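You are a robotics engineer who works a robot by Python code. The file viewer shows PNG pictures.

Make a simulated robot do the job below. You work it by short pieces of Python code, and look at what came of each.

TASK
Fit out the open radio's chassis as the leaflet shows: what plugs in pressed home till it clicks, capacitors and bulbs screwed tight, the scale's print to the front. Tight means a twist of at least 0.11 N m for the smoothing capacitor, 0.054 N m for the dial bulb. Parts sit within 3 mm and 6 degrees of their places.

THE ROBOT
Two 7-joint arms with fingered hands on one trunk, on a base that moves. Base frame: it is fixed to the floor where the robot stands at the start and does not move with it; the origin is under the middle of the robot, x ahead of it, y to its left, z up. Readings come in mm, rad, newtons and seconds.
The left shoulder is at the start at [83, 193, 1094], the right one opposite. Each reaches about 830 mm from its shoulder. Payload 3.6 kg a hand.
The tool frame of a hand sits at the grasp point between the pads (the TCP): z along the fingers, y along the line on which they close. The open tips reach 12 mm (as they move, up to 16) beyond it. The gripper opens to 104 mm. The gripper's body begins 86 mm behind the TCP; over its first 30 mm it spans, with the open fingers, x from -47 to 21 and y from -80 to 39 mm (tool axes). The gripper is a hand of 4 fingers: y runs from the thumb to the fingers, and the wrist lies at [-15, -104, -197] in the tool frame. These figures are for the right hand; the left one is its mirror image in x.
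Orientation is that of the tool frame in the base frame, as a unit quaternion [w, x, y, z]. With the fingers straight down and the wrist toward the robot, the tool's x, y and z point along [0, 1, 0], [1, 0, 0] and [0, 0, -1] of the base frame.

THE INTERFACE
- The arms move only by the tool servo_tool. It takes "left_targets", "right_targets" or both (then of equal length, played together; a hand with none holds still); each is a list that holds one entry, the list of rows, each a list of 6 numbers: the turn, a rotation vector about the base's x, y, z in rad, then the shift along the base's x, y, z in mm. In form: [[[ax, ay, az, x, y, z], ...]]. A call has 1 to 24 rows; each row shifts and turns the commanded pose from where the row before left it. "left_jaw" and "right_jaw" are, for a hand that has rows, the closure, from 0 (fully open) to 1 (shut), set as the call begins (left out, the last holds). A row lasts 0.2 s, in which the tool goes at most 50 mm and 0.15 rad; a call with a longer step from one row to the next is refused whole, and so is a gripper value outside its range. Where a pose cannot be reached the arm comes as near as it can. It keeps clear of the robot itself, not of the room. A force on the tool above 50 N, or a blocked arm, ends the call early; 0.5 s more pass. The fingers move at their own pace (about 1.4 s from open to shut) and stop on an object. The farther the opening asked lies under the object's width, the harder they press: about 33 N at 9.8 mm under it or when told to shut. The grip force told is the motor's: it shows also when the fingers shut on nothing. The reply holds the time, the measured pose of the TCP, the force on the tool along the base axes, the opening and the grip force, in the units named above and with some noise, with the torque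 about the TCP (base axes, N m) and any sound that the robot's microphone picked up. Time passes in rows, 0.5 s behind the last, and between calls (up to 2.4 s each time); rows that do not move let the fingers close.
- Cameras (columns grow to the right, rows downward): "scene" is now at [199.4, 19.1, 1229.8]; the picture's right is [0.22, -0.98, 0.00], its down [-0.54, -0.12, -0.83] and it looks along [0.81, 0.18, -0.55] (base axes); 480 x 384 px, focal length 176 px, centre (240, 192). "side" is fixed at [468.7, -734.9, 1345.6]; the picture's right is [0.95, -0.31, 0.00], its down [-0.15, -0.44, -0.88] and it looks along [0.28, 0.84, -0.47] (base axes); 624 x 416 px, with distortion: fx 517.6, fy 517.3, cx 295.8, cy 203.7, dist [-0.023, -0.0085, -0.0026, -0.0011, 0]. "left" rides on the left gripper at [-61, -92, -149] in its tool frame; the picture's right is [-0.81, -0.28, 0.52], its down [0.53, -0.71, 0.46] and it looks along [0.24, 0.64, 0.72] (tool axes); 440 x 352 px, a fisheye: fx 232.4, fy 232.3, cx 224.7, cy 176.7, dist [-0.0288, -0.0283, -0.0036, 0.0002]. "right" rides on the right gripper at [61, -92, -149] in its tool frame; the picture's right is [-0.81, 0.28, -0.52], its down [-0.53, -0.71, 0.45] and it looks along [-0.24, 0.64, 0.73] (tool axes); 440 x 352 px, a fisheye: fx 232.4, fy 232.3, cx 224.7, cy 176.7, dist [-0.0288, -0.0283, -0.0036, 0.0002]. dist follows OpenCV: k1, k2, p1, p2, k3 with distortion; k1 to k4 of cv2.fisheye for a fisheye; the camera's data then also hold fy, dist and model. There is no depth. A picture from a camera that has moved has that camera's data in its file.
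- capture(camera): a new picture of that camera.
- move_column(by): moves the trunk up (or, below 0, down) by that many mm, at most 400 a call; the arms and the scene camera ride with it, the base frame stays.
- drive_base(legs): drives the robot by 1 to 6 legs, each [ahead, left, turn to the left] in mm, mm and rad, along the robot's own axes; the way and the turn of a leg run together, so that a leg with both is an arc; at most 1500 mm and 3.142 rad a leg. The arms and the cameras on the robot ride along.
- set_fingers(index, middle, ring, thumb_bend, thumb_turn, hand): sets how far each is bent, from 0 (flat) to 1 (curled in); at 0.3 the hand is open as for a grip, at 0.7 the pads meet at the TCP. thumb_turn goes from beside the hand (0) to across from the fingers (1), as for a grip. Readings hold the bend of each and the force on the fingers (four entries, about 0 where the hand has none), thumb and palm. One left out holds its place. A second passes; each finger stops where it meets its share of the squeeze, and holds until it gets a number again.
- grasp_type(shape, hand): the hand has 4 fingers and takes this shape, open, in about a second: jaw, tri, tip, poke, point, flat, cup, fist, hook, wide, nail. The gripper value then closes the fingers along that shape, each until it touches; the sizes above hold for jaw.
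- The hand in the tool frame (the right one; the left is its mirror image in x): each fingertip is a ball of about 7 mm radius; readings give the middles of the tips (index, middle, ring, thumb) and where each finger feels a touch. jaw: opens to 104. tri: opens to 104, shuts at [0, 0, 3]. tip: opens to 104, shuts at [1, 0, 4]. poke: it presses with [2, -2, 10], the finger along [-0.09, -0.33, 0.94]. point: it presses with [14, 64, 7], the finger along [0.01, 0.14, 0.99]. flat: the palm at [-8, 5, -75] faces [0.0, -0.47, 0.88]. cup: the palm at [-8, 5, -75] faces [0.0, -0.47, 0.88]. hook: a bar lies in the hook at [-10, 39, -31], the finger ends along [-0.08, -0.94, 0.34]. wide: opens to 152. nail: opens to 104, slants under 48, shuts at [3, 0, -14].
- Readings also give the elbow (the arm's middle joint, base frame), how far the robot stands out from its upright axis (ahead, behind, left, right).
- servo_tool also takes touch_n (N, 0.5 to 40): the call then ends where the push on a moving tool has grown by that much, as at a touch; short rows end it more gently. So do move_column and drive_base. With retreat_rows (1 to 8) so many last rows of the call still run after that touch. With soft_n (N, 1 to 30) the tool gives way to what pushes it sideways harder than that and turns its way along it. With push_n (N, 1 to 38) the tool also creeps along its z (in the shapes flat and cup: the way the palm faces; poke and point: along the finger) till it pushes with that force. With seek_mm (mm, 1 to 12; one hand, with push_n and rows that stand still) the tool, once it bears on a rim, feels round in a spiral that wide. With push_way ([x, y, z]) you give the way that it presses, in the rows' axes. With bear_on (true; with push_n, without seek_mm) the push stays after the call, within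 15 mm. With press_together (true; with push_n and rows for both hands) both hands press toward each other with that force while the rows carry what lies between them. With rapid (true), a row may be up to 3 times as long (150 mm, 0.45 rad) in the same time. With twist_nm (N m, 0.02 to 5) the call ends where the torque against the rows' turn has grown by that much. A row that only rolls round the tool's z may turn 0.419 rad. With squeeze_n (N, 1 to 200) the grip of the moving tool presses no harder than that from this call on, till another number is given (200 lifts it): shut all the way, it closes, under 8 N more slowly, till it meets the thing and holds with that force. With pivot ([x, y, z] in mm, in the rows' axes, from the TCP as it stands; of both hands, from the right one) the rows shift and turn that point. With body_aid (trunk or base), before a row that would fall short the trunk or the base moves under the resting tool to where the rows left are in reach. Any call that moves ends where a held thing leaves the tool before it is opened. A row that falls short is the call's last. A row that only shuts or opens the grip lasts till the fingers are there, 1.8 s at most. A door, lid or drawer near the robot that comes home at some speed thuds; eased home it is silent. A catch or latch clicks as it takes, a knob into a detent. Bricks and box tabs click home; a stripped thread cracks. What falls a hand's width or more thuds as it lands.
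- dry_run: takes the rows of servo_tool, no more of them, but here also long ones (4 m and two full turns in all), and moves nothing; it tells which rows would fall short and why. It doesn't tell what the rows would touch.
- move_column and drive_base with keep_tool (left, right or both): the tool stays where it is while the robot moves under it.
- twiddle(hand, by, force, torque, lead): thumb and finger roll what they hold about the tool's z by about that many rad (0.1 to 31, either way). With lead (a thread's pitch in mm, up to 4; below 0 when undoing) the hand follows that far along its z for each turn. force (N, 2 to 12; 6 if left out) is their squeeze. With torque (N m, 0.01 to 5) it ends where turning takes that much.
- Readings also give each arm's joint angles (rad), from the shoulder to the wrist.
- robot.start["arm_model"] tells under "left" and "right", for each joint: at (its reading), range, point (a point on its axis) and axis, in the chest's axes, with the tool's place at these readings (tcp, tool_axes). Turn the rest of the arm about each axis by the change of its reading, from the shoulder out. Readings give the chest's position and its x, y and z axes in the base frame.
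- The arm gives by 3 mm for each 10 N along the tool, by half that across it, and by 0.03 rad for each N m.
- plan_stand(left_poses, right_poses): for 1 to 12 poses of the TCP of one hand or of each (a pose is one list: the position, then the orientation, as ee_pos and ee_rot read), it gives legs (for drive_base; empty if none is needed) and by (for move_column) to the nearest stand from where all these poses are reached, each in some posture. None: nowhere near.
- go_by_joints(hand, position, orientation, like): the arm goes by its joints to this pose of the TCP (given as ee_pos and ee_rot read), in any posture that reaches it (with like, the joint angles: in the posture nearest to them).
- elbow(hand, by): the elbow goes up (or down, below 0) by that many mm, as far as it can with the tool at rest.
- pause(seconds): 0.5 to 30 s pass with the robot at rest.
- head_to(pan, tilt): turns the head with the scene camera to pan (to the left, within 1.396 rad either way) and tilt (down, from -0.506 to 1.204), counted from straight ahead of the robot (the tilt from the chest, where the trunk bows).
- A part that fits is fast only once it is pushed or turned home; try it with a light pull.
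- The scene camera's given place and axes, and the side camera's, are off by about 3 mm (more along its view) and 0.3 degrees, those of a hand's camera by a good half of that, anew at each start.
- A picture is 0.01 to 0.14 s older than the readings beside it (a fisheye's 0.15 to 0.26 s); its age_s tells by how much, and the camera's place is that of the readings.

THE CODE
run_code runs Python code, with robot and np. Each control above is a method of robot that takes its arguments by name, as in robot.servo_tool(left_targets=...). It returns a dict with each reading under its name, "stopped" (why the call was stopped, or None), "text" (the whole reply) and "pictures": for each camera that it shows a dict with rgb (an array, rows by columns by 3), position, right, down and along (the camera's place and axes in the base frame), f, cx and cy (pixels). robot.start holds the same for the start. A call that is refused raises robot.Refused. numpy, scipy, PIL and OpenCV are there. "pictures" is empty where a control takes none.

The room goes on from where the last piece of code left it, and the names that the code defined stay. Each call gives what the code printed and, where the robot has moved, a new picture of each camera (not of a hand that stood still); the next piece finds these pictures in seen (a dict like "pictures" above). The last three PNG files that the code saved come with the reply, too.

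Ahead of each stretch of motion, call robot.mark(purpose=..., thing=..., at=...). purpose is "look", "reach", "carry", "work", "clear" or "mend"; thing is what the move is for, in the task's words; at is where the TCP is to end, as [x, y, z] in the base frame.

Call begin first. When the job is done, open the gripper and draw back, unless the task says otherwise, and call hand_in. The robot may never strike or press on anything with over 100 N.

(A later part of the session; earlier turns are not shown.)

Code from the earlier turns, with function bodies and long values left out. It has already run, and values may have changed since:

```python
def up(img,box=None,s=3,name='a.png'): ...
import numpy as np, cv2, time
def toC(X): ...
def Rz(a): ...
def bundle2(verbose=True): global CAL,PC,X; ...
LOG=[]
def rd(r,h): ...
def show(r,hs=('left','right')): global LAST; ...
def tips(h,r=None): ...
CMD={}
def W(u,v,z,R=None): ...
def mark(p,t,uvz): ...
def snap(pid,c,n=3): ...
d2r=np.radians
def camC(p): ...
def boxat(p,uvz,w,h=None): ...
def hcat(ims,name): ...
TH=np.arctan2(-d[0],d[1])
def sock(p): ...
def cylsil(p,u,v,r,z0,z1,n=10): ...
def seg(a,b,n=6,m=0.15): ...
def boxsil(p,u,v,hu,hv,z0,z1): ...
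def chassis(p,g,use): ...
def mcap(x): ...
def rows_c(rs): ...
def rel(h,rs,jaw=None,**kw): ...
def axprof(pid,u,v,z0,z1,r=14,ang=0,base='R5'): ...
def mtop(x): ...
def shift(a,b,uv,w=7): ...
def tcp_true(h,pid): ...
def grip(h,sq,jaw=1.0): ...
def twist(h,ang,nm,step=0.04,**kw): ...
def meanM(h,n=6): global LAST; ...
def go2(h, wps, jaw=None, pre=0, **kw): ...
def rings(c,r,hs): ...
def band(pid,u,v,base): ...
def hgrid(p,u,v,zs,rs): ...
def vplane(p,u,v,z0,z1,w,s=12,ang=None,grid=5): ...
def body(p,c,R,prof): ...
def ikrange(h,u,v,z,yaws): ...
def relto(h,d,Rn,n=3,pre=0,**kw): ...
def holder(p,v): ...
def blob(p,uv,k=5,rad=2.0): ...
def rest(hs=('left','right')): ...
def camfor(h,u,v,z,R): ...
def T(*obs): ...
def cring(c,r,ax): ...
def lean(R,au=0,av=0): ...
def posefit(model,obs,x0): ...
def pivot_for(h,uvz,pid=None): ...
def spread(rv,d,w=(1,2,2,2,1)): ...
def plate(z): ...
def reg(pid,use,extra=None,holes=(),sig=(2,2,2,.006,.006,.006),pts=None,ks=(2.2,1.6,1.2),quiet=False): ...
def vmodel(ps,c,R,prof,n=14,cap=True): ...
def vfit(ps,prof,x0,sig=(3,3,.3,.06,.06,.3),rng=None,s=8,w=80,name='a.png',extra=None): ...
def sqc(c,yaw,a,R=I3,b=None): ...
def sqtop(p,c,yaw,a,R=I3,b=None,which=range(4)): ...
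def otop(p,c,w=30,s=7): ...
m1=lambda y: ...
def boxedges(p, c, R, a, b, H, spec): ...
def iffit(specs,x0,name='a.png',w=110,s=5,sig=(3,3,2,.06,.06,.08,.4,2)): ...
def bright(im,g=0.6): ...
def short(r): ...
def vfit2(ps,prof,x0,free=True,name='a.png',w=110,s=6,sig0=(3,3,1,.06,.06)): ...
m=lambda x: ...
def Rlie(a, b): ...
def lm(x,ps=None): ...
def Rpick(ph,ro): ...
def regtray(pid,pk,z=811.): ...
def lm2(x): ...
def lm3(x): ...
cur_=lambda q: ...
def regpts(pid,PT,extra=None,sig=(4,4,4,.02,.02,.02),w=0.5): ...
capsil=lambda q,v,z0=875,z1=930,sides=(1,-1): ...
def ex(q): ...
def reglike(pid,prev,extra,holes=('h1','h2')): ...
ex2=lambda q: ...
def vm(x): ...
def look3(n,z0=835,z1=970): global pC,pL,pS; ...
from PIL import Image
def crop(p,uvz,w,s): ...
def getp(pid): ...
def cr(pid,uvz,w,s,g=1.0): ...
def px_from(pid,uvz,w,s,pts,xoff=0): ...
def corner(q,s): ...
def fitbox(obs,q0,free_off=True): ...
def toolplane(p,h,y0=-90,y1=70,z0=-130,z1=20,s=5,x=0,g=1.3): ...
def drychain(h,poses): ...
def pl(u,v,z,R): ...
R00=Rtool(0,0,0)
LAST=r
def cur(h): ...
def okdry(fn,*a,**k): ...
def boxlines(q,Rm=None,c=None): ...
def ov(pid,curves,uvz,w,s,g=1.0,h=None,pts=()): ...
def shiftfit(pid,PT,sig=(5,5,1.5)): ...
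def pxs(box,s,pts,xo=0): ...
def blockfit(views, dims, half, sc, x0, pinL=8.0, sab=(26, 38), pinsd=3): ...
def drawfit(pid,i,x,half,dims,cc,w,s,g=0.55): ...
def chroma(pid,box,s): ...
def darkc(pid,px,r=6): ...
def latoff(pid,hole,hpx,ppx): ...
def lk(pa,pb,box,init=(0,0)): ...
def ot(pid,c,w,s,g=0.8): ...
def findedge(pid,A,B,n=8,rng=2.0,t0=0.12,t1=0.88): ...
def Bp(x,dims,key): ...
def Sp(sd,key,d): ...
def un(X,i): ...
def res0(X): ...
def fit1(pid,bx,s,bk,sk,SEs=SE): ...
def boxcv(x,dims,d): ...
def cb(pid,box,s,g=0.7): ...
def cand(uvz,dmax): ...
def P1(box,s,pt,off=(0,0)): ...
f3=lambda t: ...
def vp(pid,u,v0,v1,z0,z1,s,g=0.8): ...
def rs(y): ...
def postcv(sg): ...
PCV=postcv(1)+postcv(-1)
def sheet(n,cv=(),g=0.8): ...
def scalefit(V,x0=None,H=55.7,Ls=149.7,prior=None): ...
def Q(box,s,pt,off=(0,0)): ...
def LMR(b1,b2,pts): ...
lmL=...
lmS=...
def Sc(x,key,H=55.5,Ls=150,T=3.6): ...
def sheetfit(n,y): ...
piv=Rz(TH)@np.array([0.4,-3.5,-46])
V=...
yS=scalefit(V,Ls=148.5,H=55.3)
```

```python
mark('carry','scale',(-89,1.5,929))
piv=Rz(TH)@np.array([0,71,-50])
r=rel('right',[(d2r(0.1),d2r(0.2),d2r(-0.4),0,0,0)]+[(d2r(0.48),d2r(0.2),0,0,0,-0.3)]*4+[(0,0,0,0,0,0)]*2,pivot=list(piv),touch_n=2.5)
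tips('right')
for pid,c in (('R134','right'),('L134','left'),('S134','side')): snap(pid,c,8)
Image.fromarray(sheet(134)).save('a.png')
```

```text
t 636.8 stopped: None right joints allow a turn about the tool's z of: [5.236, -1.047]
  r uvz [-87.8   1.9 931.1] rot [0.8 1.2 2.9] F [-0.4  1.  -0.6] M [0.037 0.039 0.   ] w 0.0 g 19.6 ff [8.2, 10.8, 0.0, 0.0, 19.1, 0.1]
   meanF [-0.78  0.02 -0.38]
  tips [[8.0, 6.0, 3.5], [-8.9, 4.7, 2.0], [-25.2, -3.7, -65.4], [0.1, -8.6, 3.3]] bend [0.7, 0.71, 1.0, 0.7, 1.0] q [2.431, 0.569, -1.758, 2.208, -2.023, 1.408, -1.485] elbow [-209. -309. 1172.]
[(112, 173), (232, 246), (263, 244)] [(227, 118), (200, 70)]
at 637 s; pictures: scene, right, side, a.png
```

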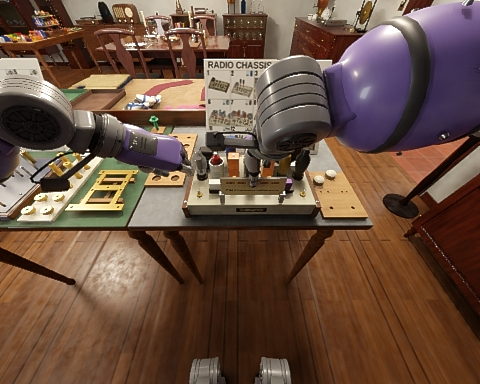

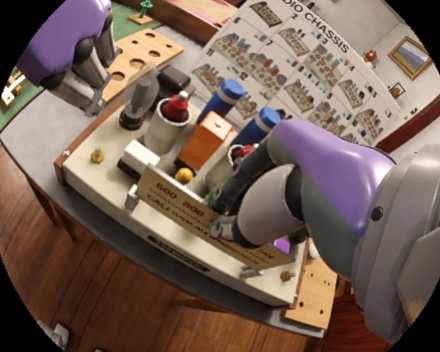

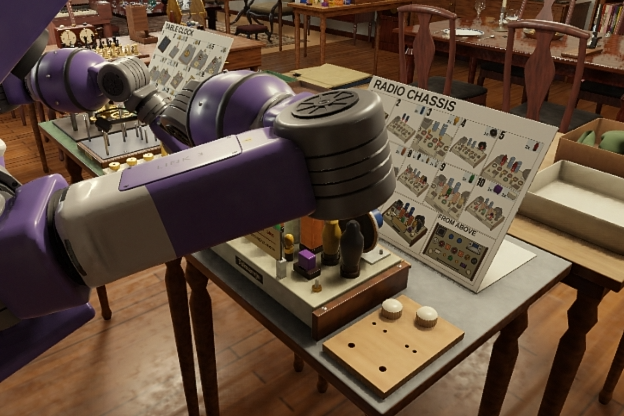

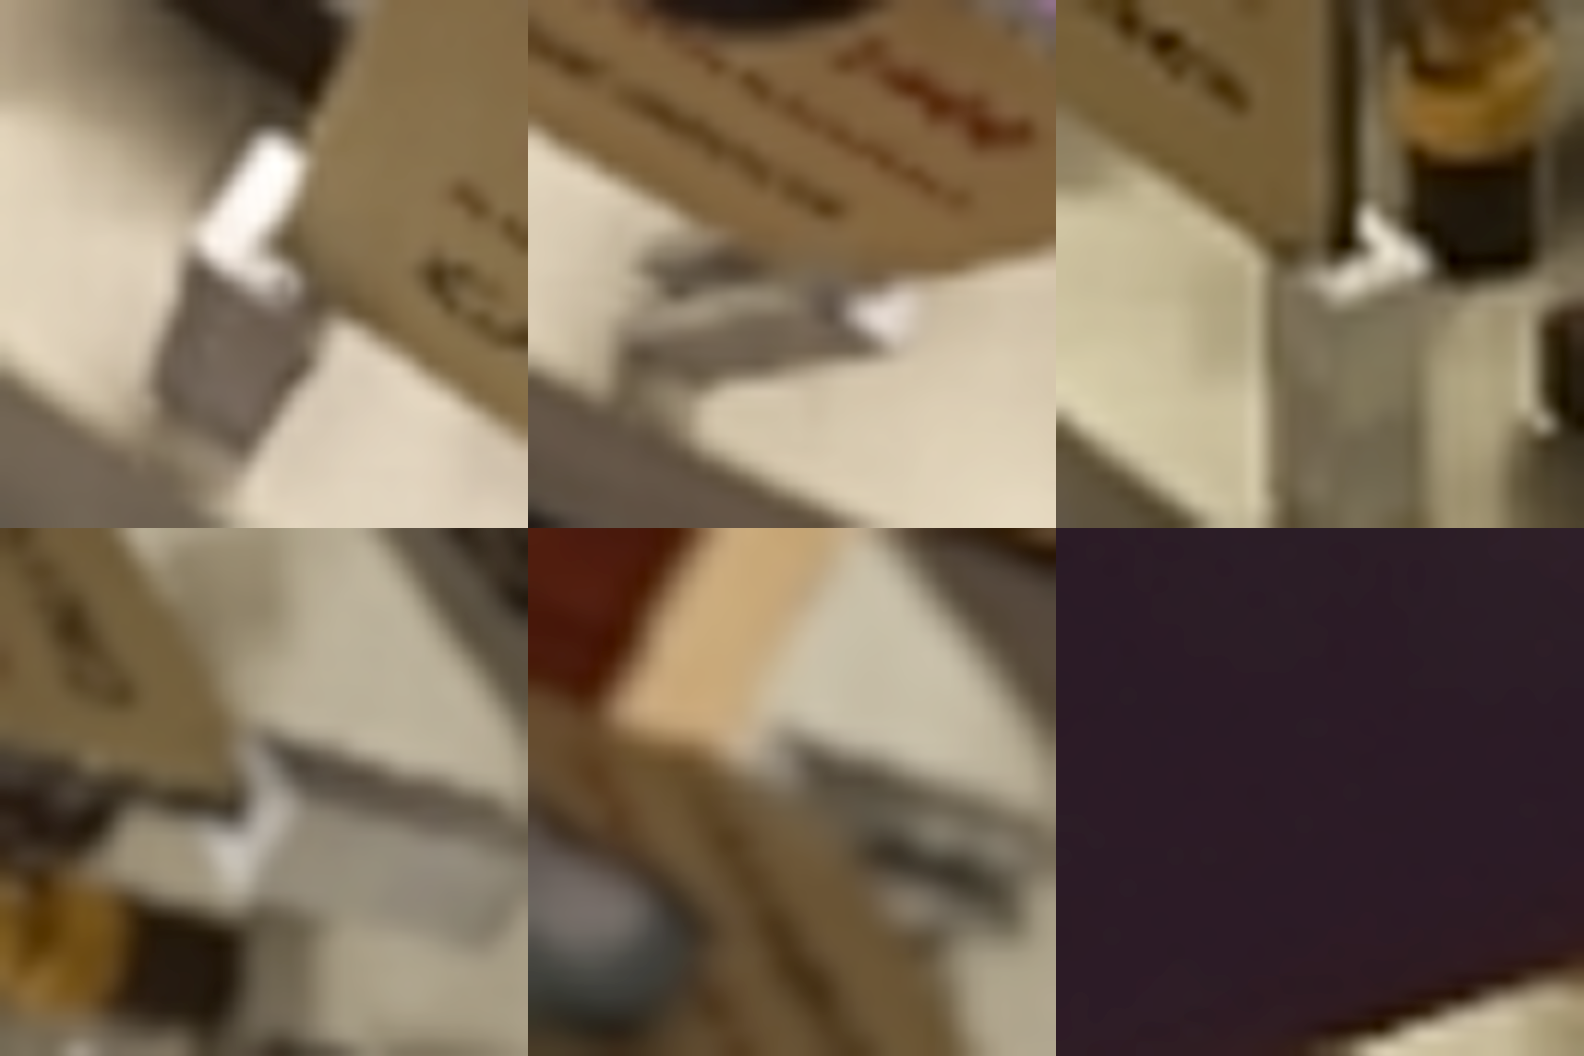

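```python
mark('carry','scale',(-88.6,1.9,905))
r=rel('right',[(-0.4,0,-3),(-0.4,0,-4),(0,0,-4),(0,0,-4),(0,0,-3),(0,0,-2.5),(0,0,-2)]+[(0,0,-1.6)]*6,touch_n=5)
print([l for l in r['text'].split('\n') if 'heard' in l]);tips('right');print(r['right_touch'])
for pid,c in (('R135','right'),('L135','left'),('S135','side')): snap(pid,c,8)
up(PC['L135']['rgb'],(170,50,310,190),7,'a.png');up(PC['R135']['rgb'],(100,130,330,310),5,'b.png')
```

```text
t 640.0 stopped: stopped in row 13 (right hand): the force on the tool changed by as much as was asked; the commanded pose now lies on the row's line, as far along as the tool got right joints allow a turn about the tool's z of: [5.236, -1.047] | heard: pop | stopped in row 13 (right hand): the force on the tool changed by as much as was asked; the commanded pose now lies on the row's line, as far along as the tool got
  r uvz [-89.5   1.9 903.3] rot [0.8 1.4 2.9] F [-0.5 -0.   0.9] M [ 0.033 -0.024  0.01 ] w 0.0 g 19.9 ff [8.1, 13.2, 0.0, 0.1, 21.2, 0.1]
['heard: pop']
  tips [[8.0, 6.0, 3.5], [-7.3, 4.8, 2.6], [-25.2, -3.7, -65.4], [0.1, -8.6, 3.3]] bend [0.71, 0.71, 1.0, 0.7, 1.0] q [2.374, 0.564, -1.796, 2.217, -2.108, 1.396, -1.45] elbow [-204. -308. 1156.]
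[[8.1, 0.9, 2.8], [-7.2, 1.0, 3.3], None, [0.5, -3.9, 3.3]]
at 640 s; pictures: scene, right, side, a.png, b.png
```

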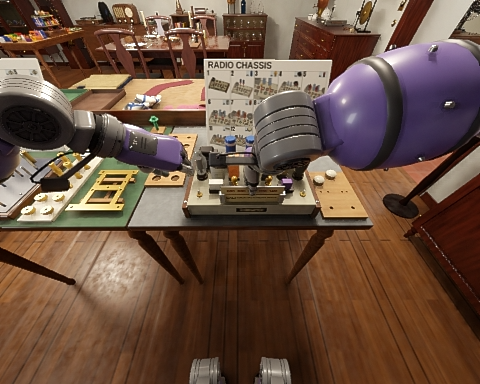

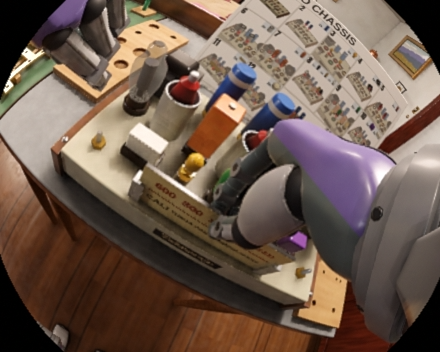

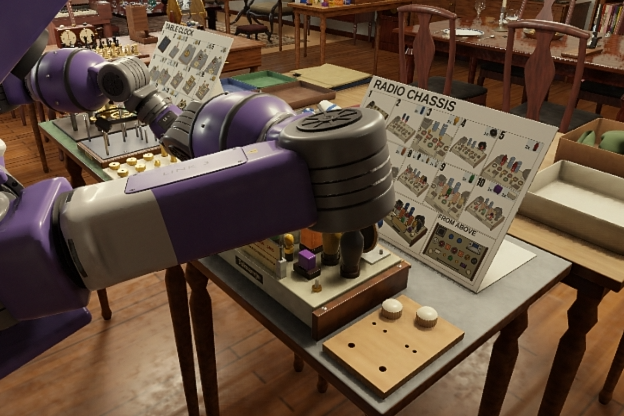

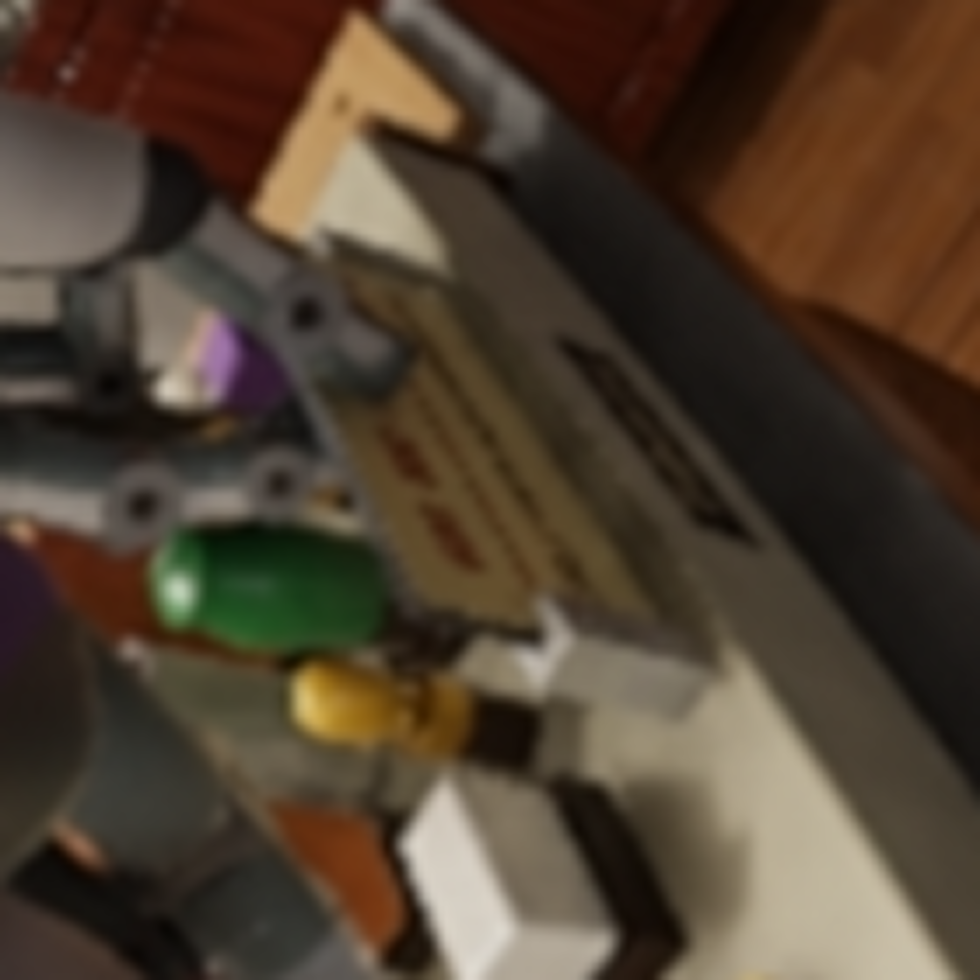

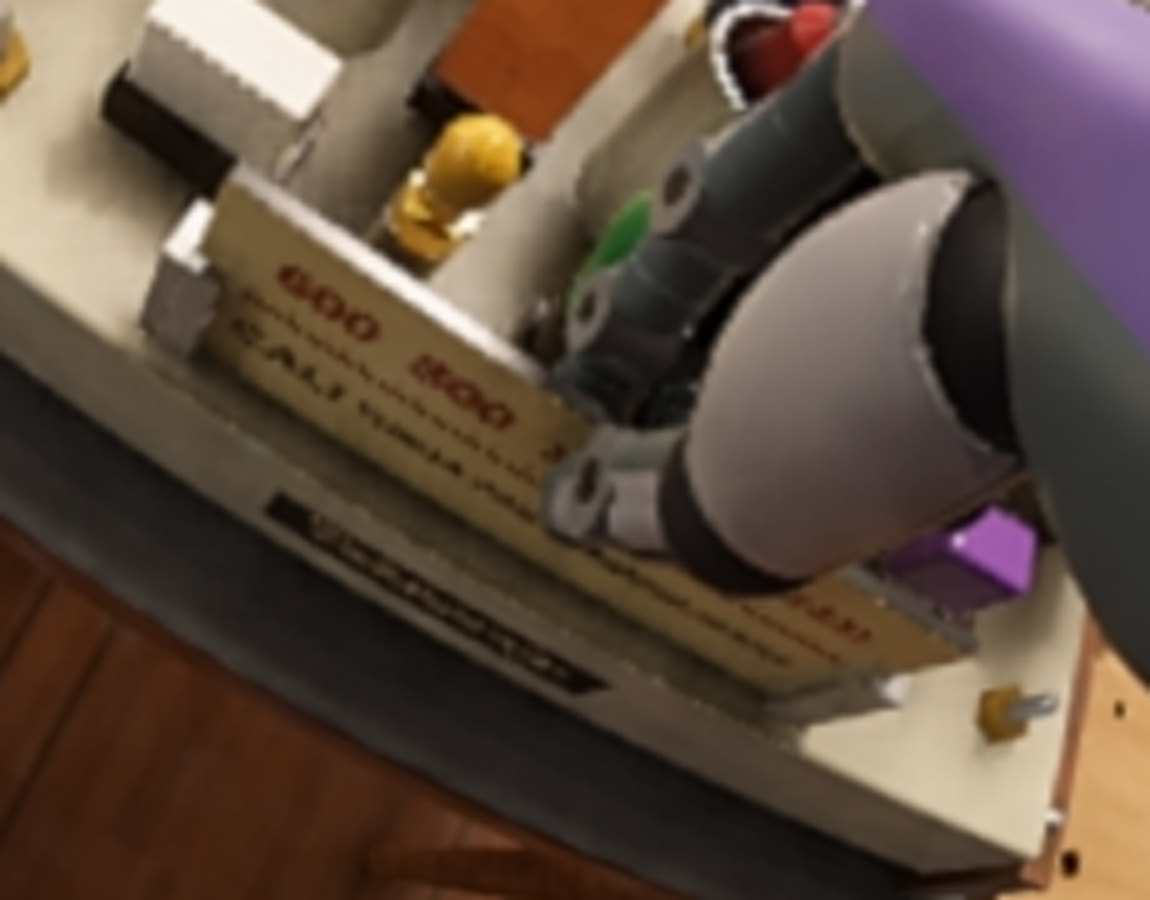

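```python
print(len(LOG),type(LOG[0]))
for l in LOG:
    t=l['text'] if isinstance(l,dict) else str(l)
    h=[x for x in t.split('\n') if 'heard' in x]
    if h: print(t.split('\n')[0],h)
print(LAST['text'])
for pid,c in (('R135','right'),('L135','left'),('S135','side'),('C135','scene')): snap(pid,c,12)
hcat([cb('L134',(180,105,260,170),10,0.7),cb('L135',(180,105,260,170),10,0.7)],'a.png')
```

```text
225 <class 'dict'>
clock: 387.6 ['heard: snap']
clock: 402.5 ['heard: snap']
clock: 449.3 ['heard: snap']
clock: 464.8 ['heard: snap']
clock: 483.4 ['heard: snap']
clock: 499.9 ['heard: snap']
clock: 533.2 ['heard: snap']
clock: 553.3 ['heard: snap']
clock: 573.6 ['heard: snap']
clock: 611.4 ['heard: snap']
clock: 640.0 ['heard: pop']
clock: 640.0
left_ee_pos: [583.9, 151.3, 937.1]
left_ee_rot: [-0.049, 0.949, 0.181, 0.255]
left_ft_force: [0.5, 0.0, -0.3]
left_moment: [0.04, 0.03, 0.0]
left_width: 36.6
left_grasp_force: 0.1
left_shape: tip
left_bend: [0.54, 0.93, 0.95, 0.56, 1.0]
left_finger forces: [0.0, 0.0, 0.0, 0.0, 0.1, 0.0]
left_fingertips: [[0.0, 26.1, 3.9], [9.1, -3.1, -48.6], [24.9, -6.6, -55.6], [-0.1, -27.3, 1.8]]
left_joint angles: [1.963, 1.204, -1.309, 2.211, 1.555, -0.878, -0.74]
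left_elbow: [215.7, 363.3, 1080.8]
right_ee_pos: [631.2, -14.5, 903.3]
right_ee_rot: [-0.013, 0.541, 0.841, -0.006]
right_ft_force: [-0.5, -0.2, 0.9]
right_moment: [0.04, -0.01, 0.01]
right_width: 0.0
right_grasp_force: 19.9
right_shape: tri
right_bend: [0.71, 0.71, 1.0, 0.7, 1.0]
right_finger forces: [8.1, 13.2, 0.0, 0.1, 21.2, 0.1]
right_fingertips: [[8.0, 6.0, 3.5], [-7.3, 4.8, 2.6], [-25.2, -3.7, -65.4], [0.1, -8.6, 3.3]]
right_touch: [[8.1, 0.9, 2.8], [-7.2, 1.0, 3.3], -, [0.5, -3.9, 3.3]]
right_joint angles: [2.374, 0.564, -1.796, 2.217, -2.108, 1.396, -1.45]
right_elbow: [639.3, -344.8, 1156.3]
right joints allow a turn about the tool's z of: [5.236, -1.047]
trunk travel left (down, up): [-330.0, 206.0]
robot x, y, heading: [186.4, -154.9, 0.374]
stands out: [517.0, 278.0, 542.0, 401.0]
chest position: [246.5, -135.3, 1109.2]
chest axes: [[0.7837, 0.3061, -0.5405], [-0.3638, 0.9315, 0.0], [0.5035, 0.1966, 0.8413]]
head pan, tilt: [0.0, 0.85]
heard: pop
stopped in row 13 (right hand): the force on the tool changed by as much as was asked; the commanded pose now lies on the row's line, as far along as the tool got
at 640 s; pictures: a.png
```

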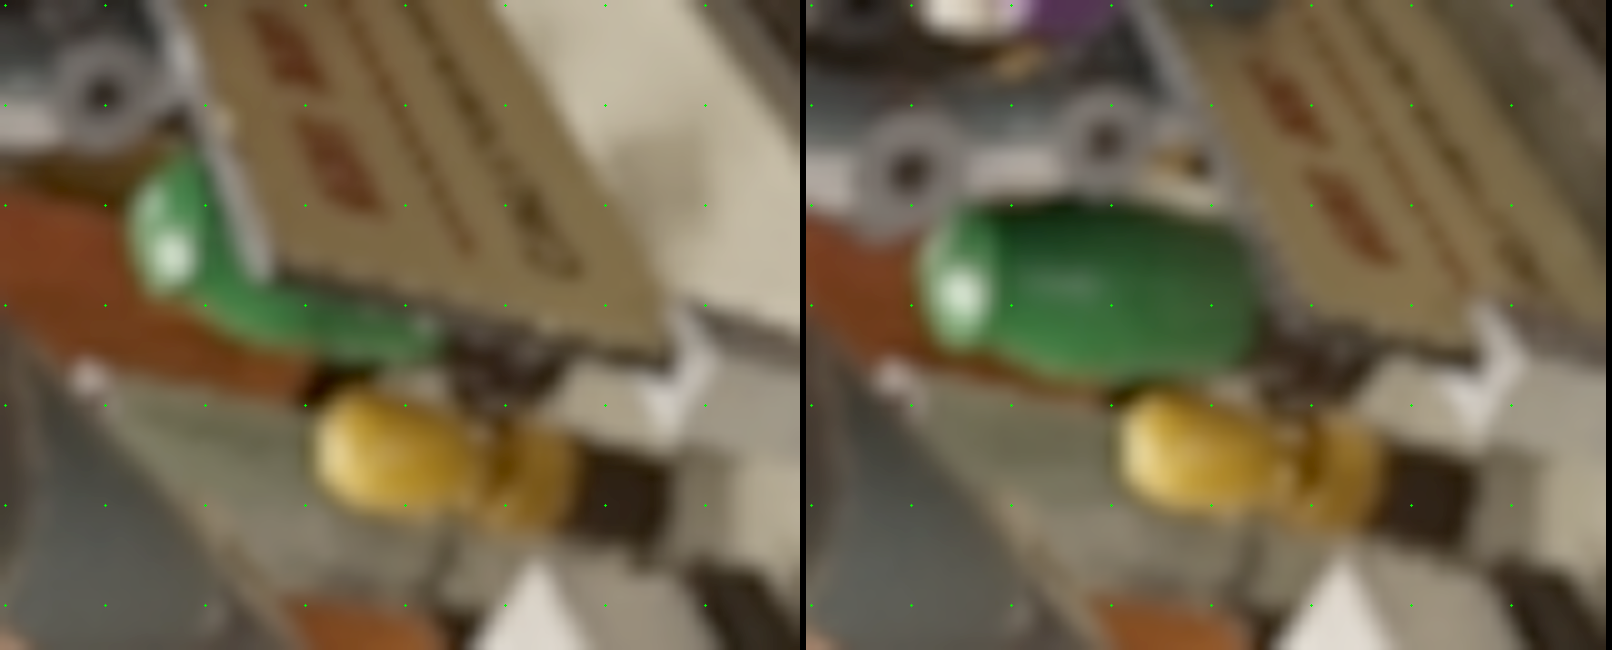

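```python
ys=np.r_[-90,0,856,0,0,0]
def scv(y,d=np.zeros(3)):
    return [np.linspace(Sc(y,a,55.3,148.5),Sc(y,b,55.3,148.5),25)+d for a,b in [((-1,1,1),(-1,1,0)),((-1,1,0),(-1,-1,0)),((-1,-1,0),(-1,-1,1)),((-1,1,1),(-1,-1,1))]]+[c+d for c in PCV]
dL=np.array([1.0,0.5,0.5])
hcat([ov('L135',scv(ys,dL),(-90,30,885),100,8,0.7),ov('S135',scv(ys),(-90,-40,875),66,12,0.7)],'a.png')
hcat([ov('R135',scv(ys,np.array([0.5,-1,2.8])),(-90,5,880),200,6,0.8)],'b.png')
```

```text
at 640 s; pictures: a.png, b.png
```

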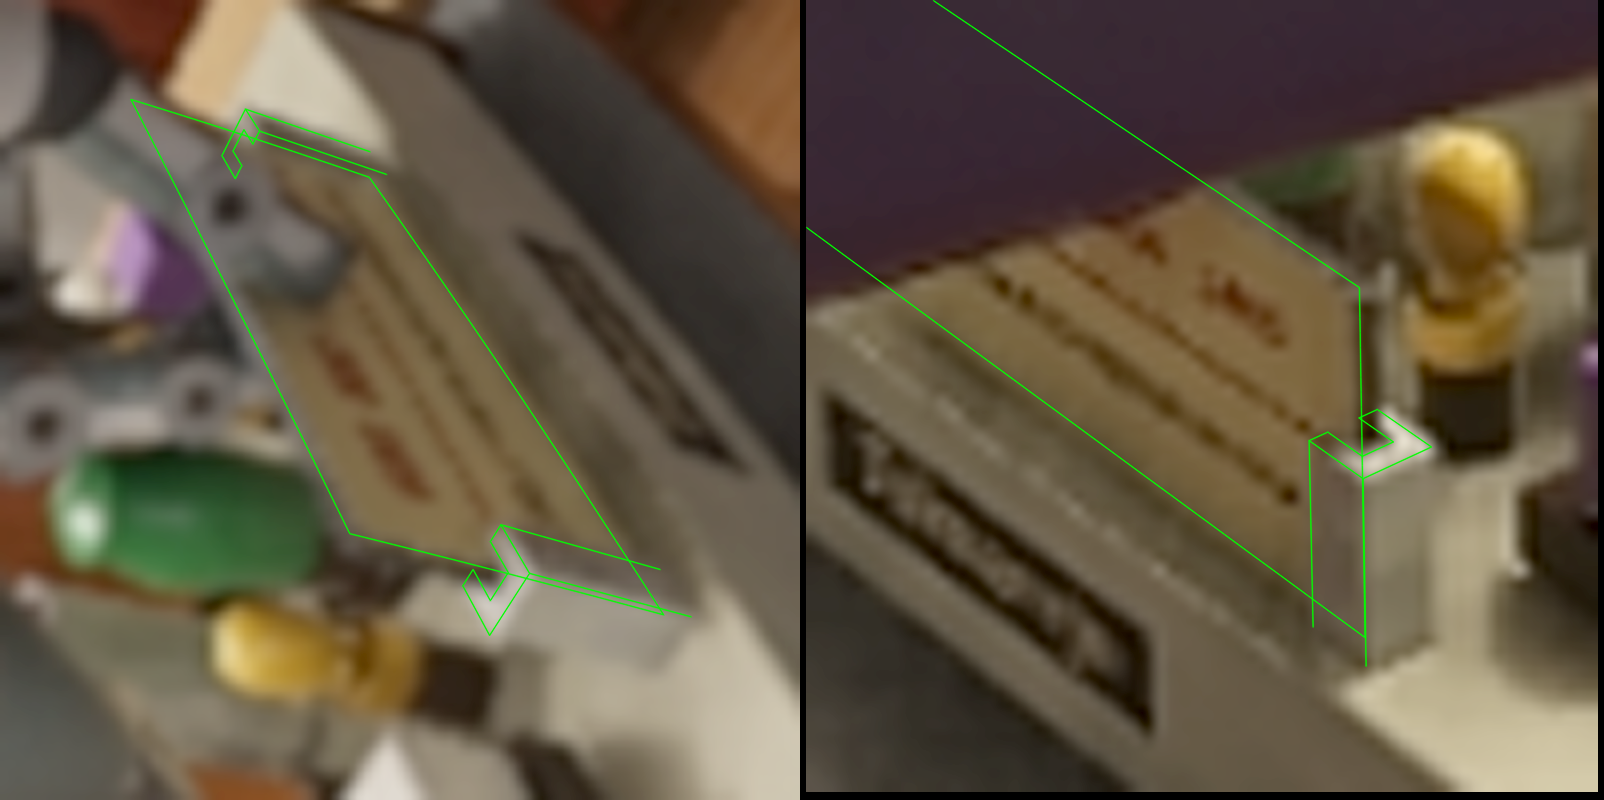

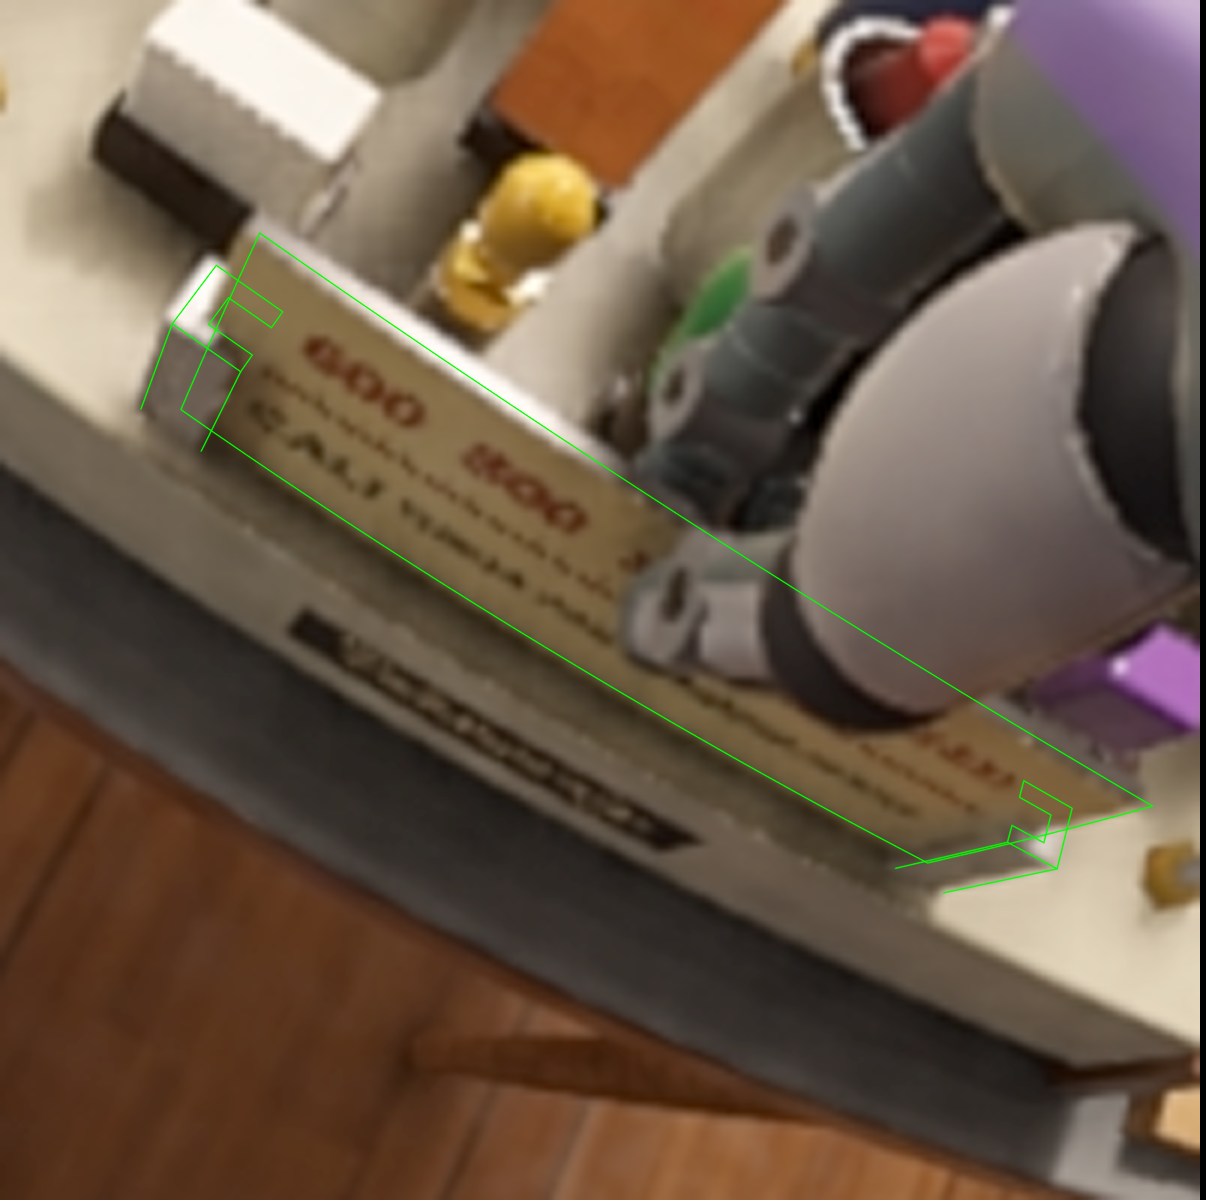

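```python
mark('clear','scale',(-90,2,950))
r=robot.set_fingers(thumb_bend=0.63,hand='right');show(r);tips('right');print(r['right_touch'])
snap('L136','left',6)
hcat([cb('L135',(180,85,260,170),8,0.7),cb('L136',(180,85,260,170),8,0.7)],'a.png')
```

```text
t 641.1 stopped: None 
  l uvz [-72.2 173.4 937. ] rot [ 23.6 -23.6 -87.8] F [0.2 0.6 1. ] M [-0.006  0.013  0.03 ] w 36.6 g 0.1 ff [0.1, 0.0, 0.0, 0.1, 0.1, 0.0]
  r uvz [-88.2   1.7 903.7] rot [0.8 1.4 2.9] F [2.7 0.9 0.2] M [-0.007 -0.019 -0.01 ] w 10.5 g 1.0 ff [1.1, 1.4, 0.0, 0.0, 0.1, 0.0]
  tips [[9.4, 6.9, 4.0], [-7.4, 6.1, 3.6], [-25.2, -3.7, -65.4], [-0.3, -17.0, 3.3]] bend [0.7, 0.7, 1.0, 0.64, 1.0] q [2.374, 0.564, -1.796, 2.217, -2.108, 1.396, -1.45] elbow [-204. -308. 1156.]
[[9.0, 0.2, 3.7], [-6.5, -0.2, 3.6], None, None]
at 641 s; pictures: scene, right, side, a.png
```

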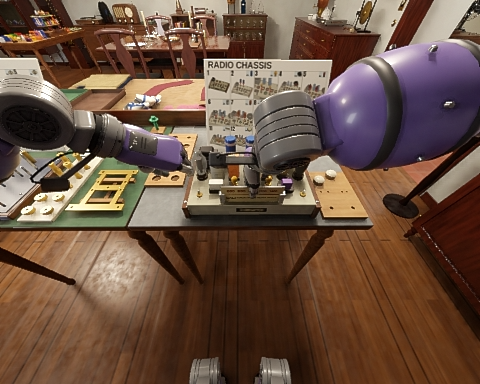

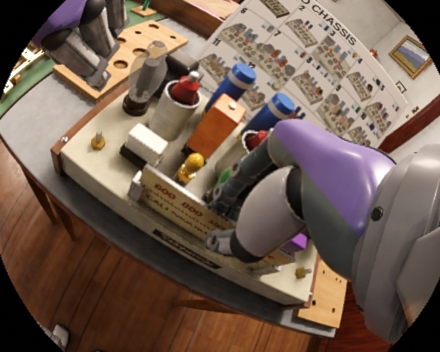

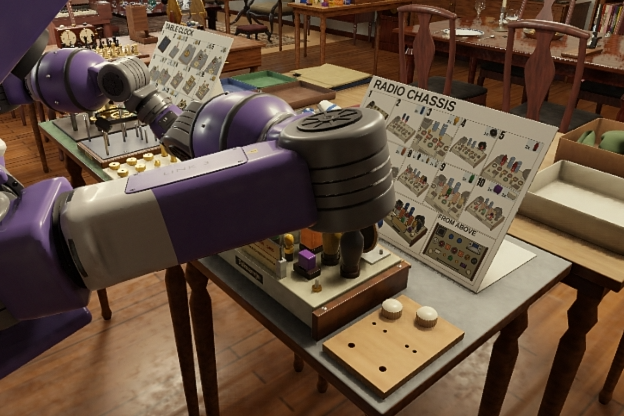

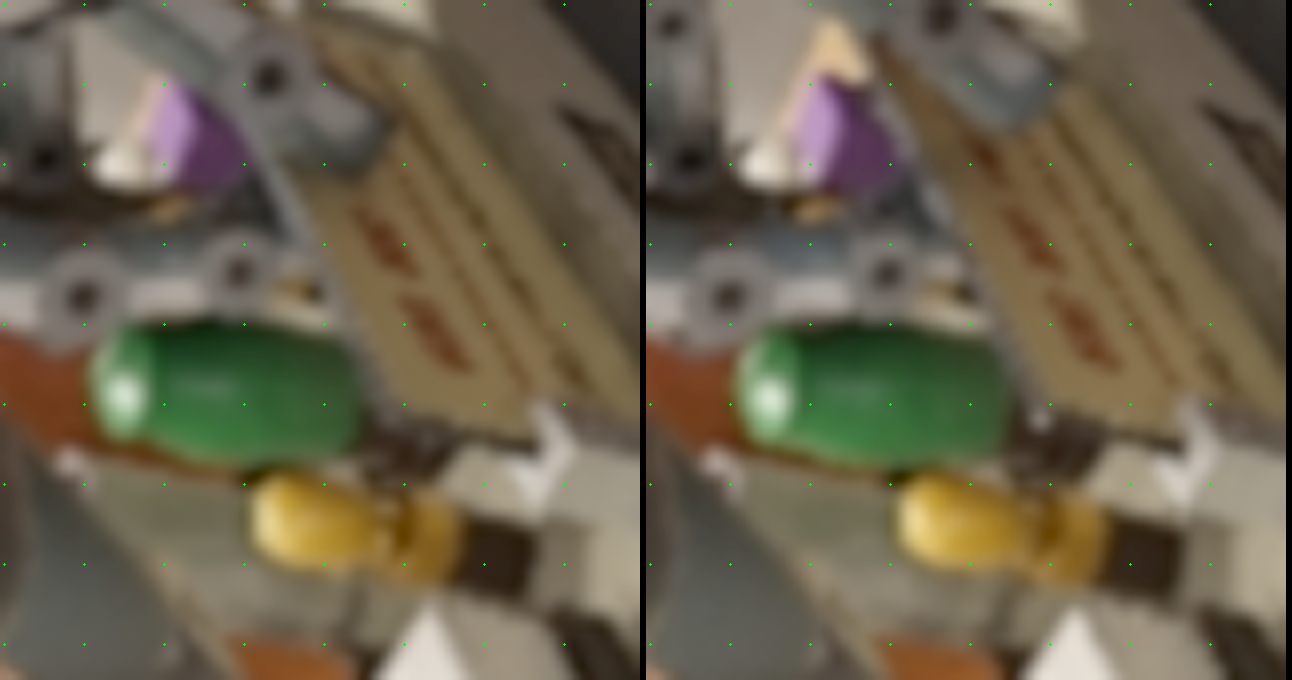

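```python
r=rel('right',[(1.0,0,1.0),(0.8,0,2),(0.7,0,3),(0.5,0,4)])
print(r['right_finger forces'])
if max(r['right_finger forces'][:2])<0.8:
    r=rel('right',[(0,0,7),(-1,0,10),(-4,-3,12),(-3,-4,8),(0,0,0),(0,0,0)])
snap('L137','left',8);snap('R137','right',8);snap('S137','side',8)
hcat([cb('L134',(180,85,260,170),8,0.7),cb('L137',(180,85,260,170),8,0.7)],'a.png')
up(PC['R137']['rgb'],(100,130,330,310),5,'b.png')
```

```text
t 642.3 stopped: None right joints allow a turn about the tool's z of: [5.236, -1.047]
  r uvz [-85.2   2.2 913.9] rot [0.8 1.4 2.9] F [-0.7 -0.6  0.4] M [ 0.009 -0.004  0.   ] w 9.5 g 0.0 ff [0.1, 0.0, 0.0, 0.1, 0.0, 0.1]
[0.1, 0.0, 0.0, 0.1, 0.0, 0.1]
t 643.6 stopped: None right joints allow a turn about the tool's z of: [5.061, -1.047]
  r uvz [-95.9  -5.  950.3] rot [0.8 1.4 2.9] F [ 0.1  0.5 -1.2] M [0. 0. 0.] w 9.5 g 0.1 ff [0.0, 0.0, 0.0, 0.0, 0.1, 0.0]
   meanF [-0.15 -0.13  0.24]
at 644 s; pictures: scene, right, side, a.png, b.png
```

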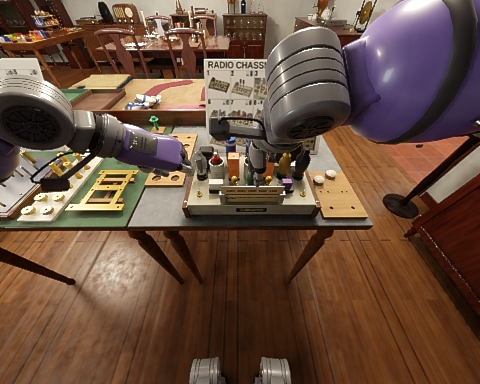

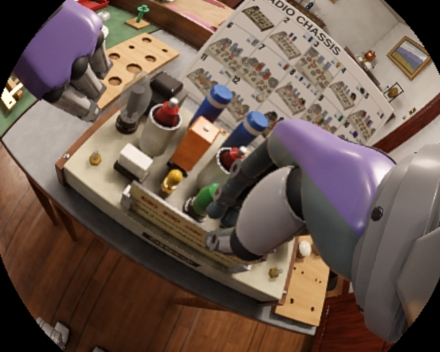

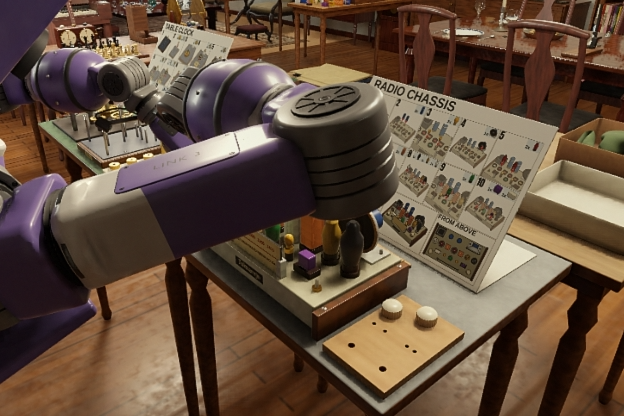

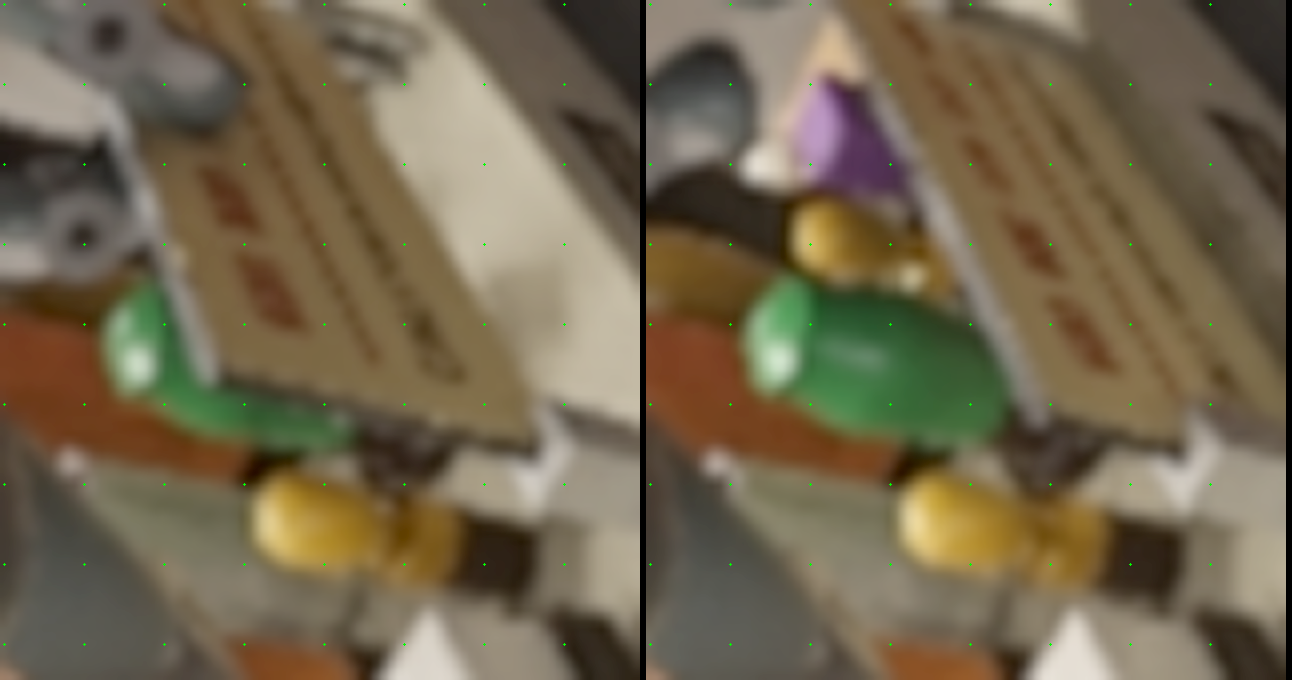

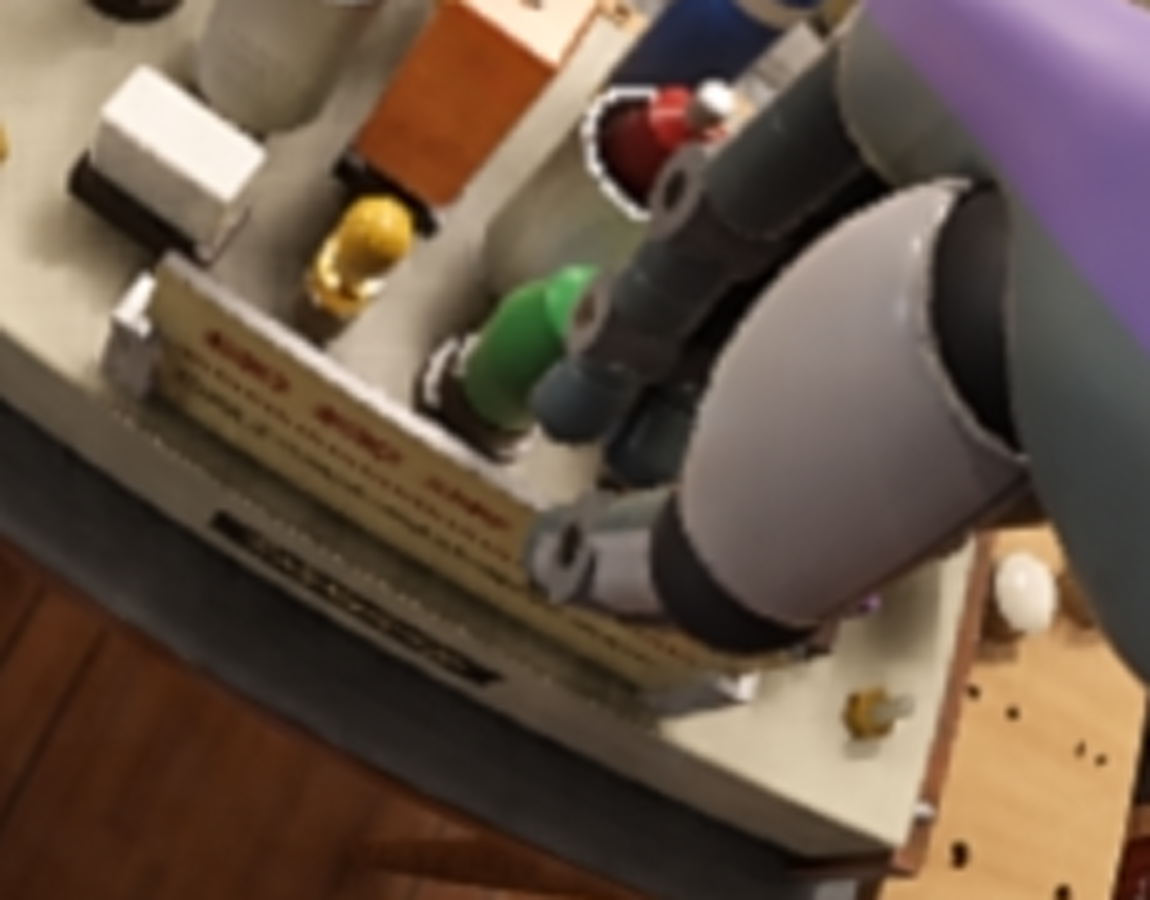

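```python
mark('mend','green valve',(-56,-2,935))
CMD.pop('right',None)
r=go2('right',[W(-64,-2.5,946,R00),W(-56,-2,935,R00)],vmax=20,hold=3)
tips('right')
for pid,c in (('R138','right'),('L138','left'),('S138','side')): snap(pid,c,8)
Pt,Rt=rd(LAST,'right');tp=[toC(Pt+Rt@np.array(t)) for t in LAST['right_fingertips'][:2]];print(np.round(tp,1))
hcat([ov('L138',[],(-50,0,920),60,11,0.7,pts=[np.array([-50,0,917])+dL]),ov('R138',[],(-50,0,920),60,11,0.7,pts=tp+[np.array([-49.5,-1,919.8])])],'a.png')
```

```text
t 645.1 stopped: None right joints allow a turn about the tool's z of: [5.236, -1.047]
  r uvz [-55.3  -1.  934.4] rot [ 0.3 -0.2 -0. ] F [ 0.4 -0.7 -0.8] M [0.011 0.028 0.01 ] w 9.4 g 0.0 ff [0.1, 0.1, 0.0, 0.0, 0.0, 0.0]
  tips [[7.5, 6.5, 3.9], [-7.4, 6.1, 3.6], [-25.2, -3.7, -65.4], [-0.3, -17.0, 3.3]] bend [0.7, 0.7, 1.0, 0.64, 1.0] q [2.41, 0.55, -1.751, 2.103, -2.047, 1.415, -1.524] elbow [-205. -301. 1170.]
[[-48.8   6.5 930.6]
 [-49.2  -8.4 930.8]]
at 645 s; pictures: scene, right, side, a.png
```

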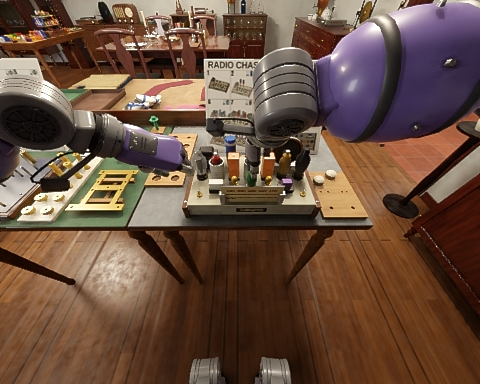

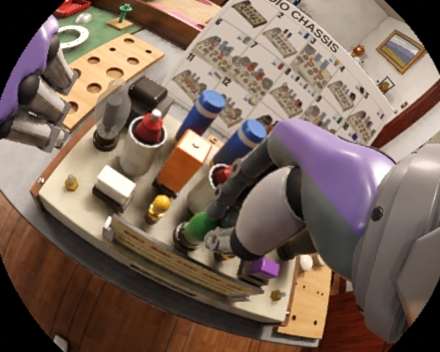

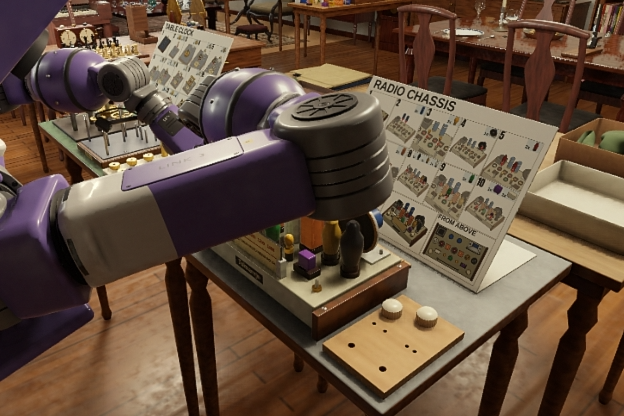

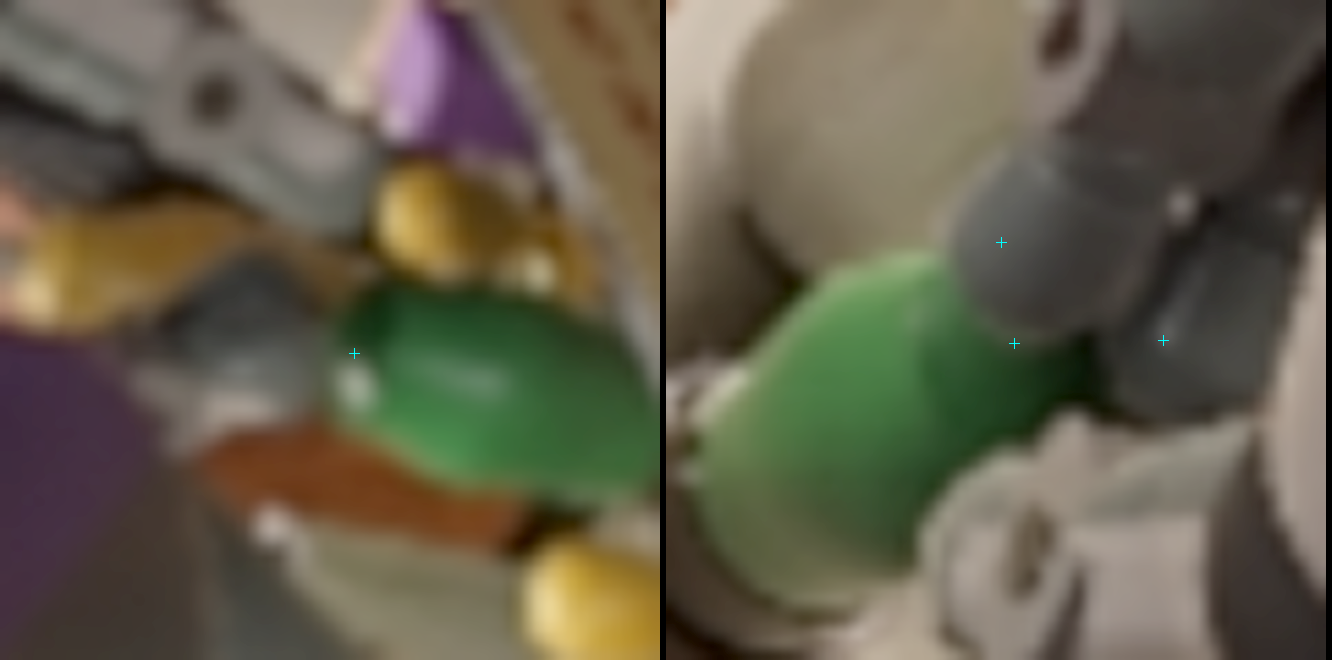

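```python
mark('mend','green valve',(-55.5,-1,927))
r=rel('right',[(-0.2,0.3,-2),(0,0,-2)]+[(0,0,-1.4)]*9,touch_n=6)
print([l for l in r['text'].split('\n') if 'heard' in l]);tips('right');print(r['right_touch'])
for pid,c in (('R139','right'),('L139','left')): snap(pid,c,8)
hcat([cb('L134',(170,105,250,170),10,0.7),cb('L139',(170,105,250,170),10,0.7)],'a.png')
```

```text
t 646.7 stopped: stopped in row 6 (right hand): the force on the tool changed by as much as was asked; the commanded pose now lies on the row's line, as far along as the tool got right joints allow a turn about the tool's z of: [5.236, -1.047] | heard: snap | stopped in row 6 (right hand): the force on the tool changed by as much as was asked; the commanded pose now lies on the row's line, as far along as the tool got
  r uvz [-54.7  -0.8 931.4] rot [ 0.3 -0.2 -0. ] F [ 0.1 -0.6  1.1] M [-0.002 -0.032  0.04 ] w 9.5 g 0.0 ff [1.1, 0.0, 0.1, 0.1, 0.1, 0.1]
['heard: snap']
  tips [[8.5, 5.6, 3.4], [-7.0, 4.8, 2.8], [-25.2, -3.7, -65.4], [-0.3, -17.0, 3.3]] bend [0.71, 0.71, 1.0, 0.64, 1.0] q [2.403, 0.548, -1.754, 2.103, -2.058, 1.414, -1.52] elbow [-203. -300. 1168.]
[[4.6, 6.8, 11.1], None, None, None]
at 647 s; pictures: scene, right, side, a.png
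```

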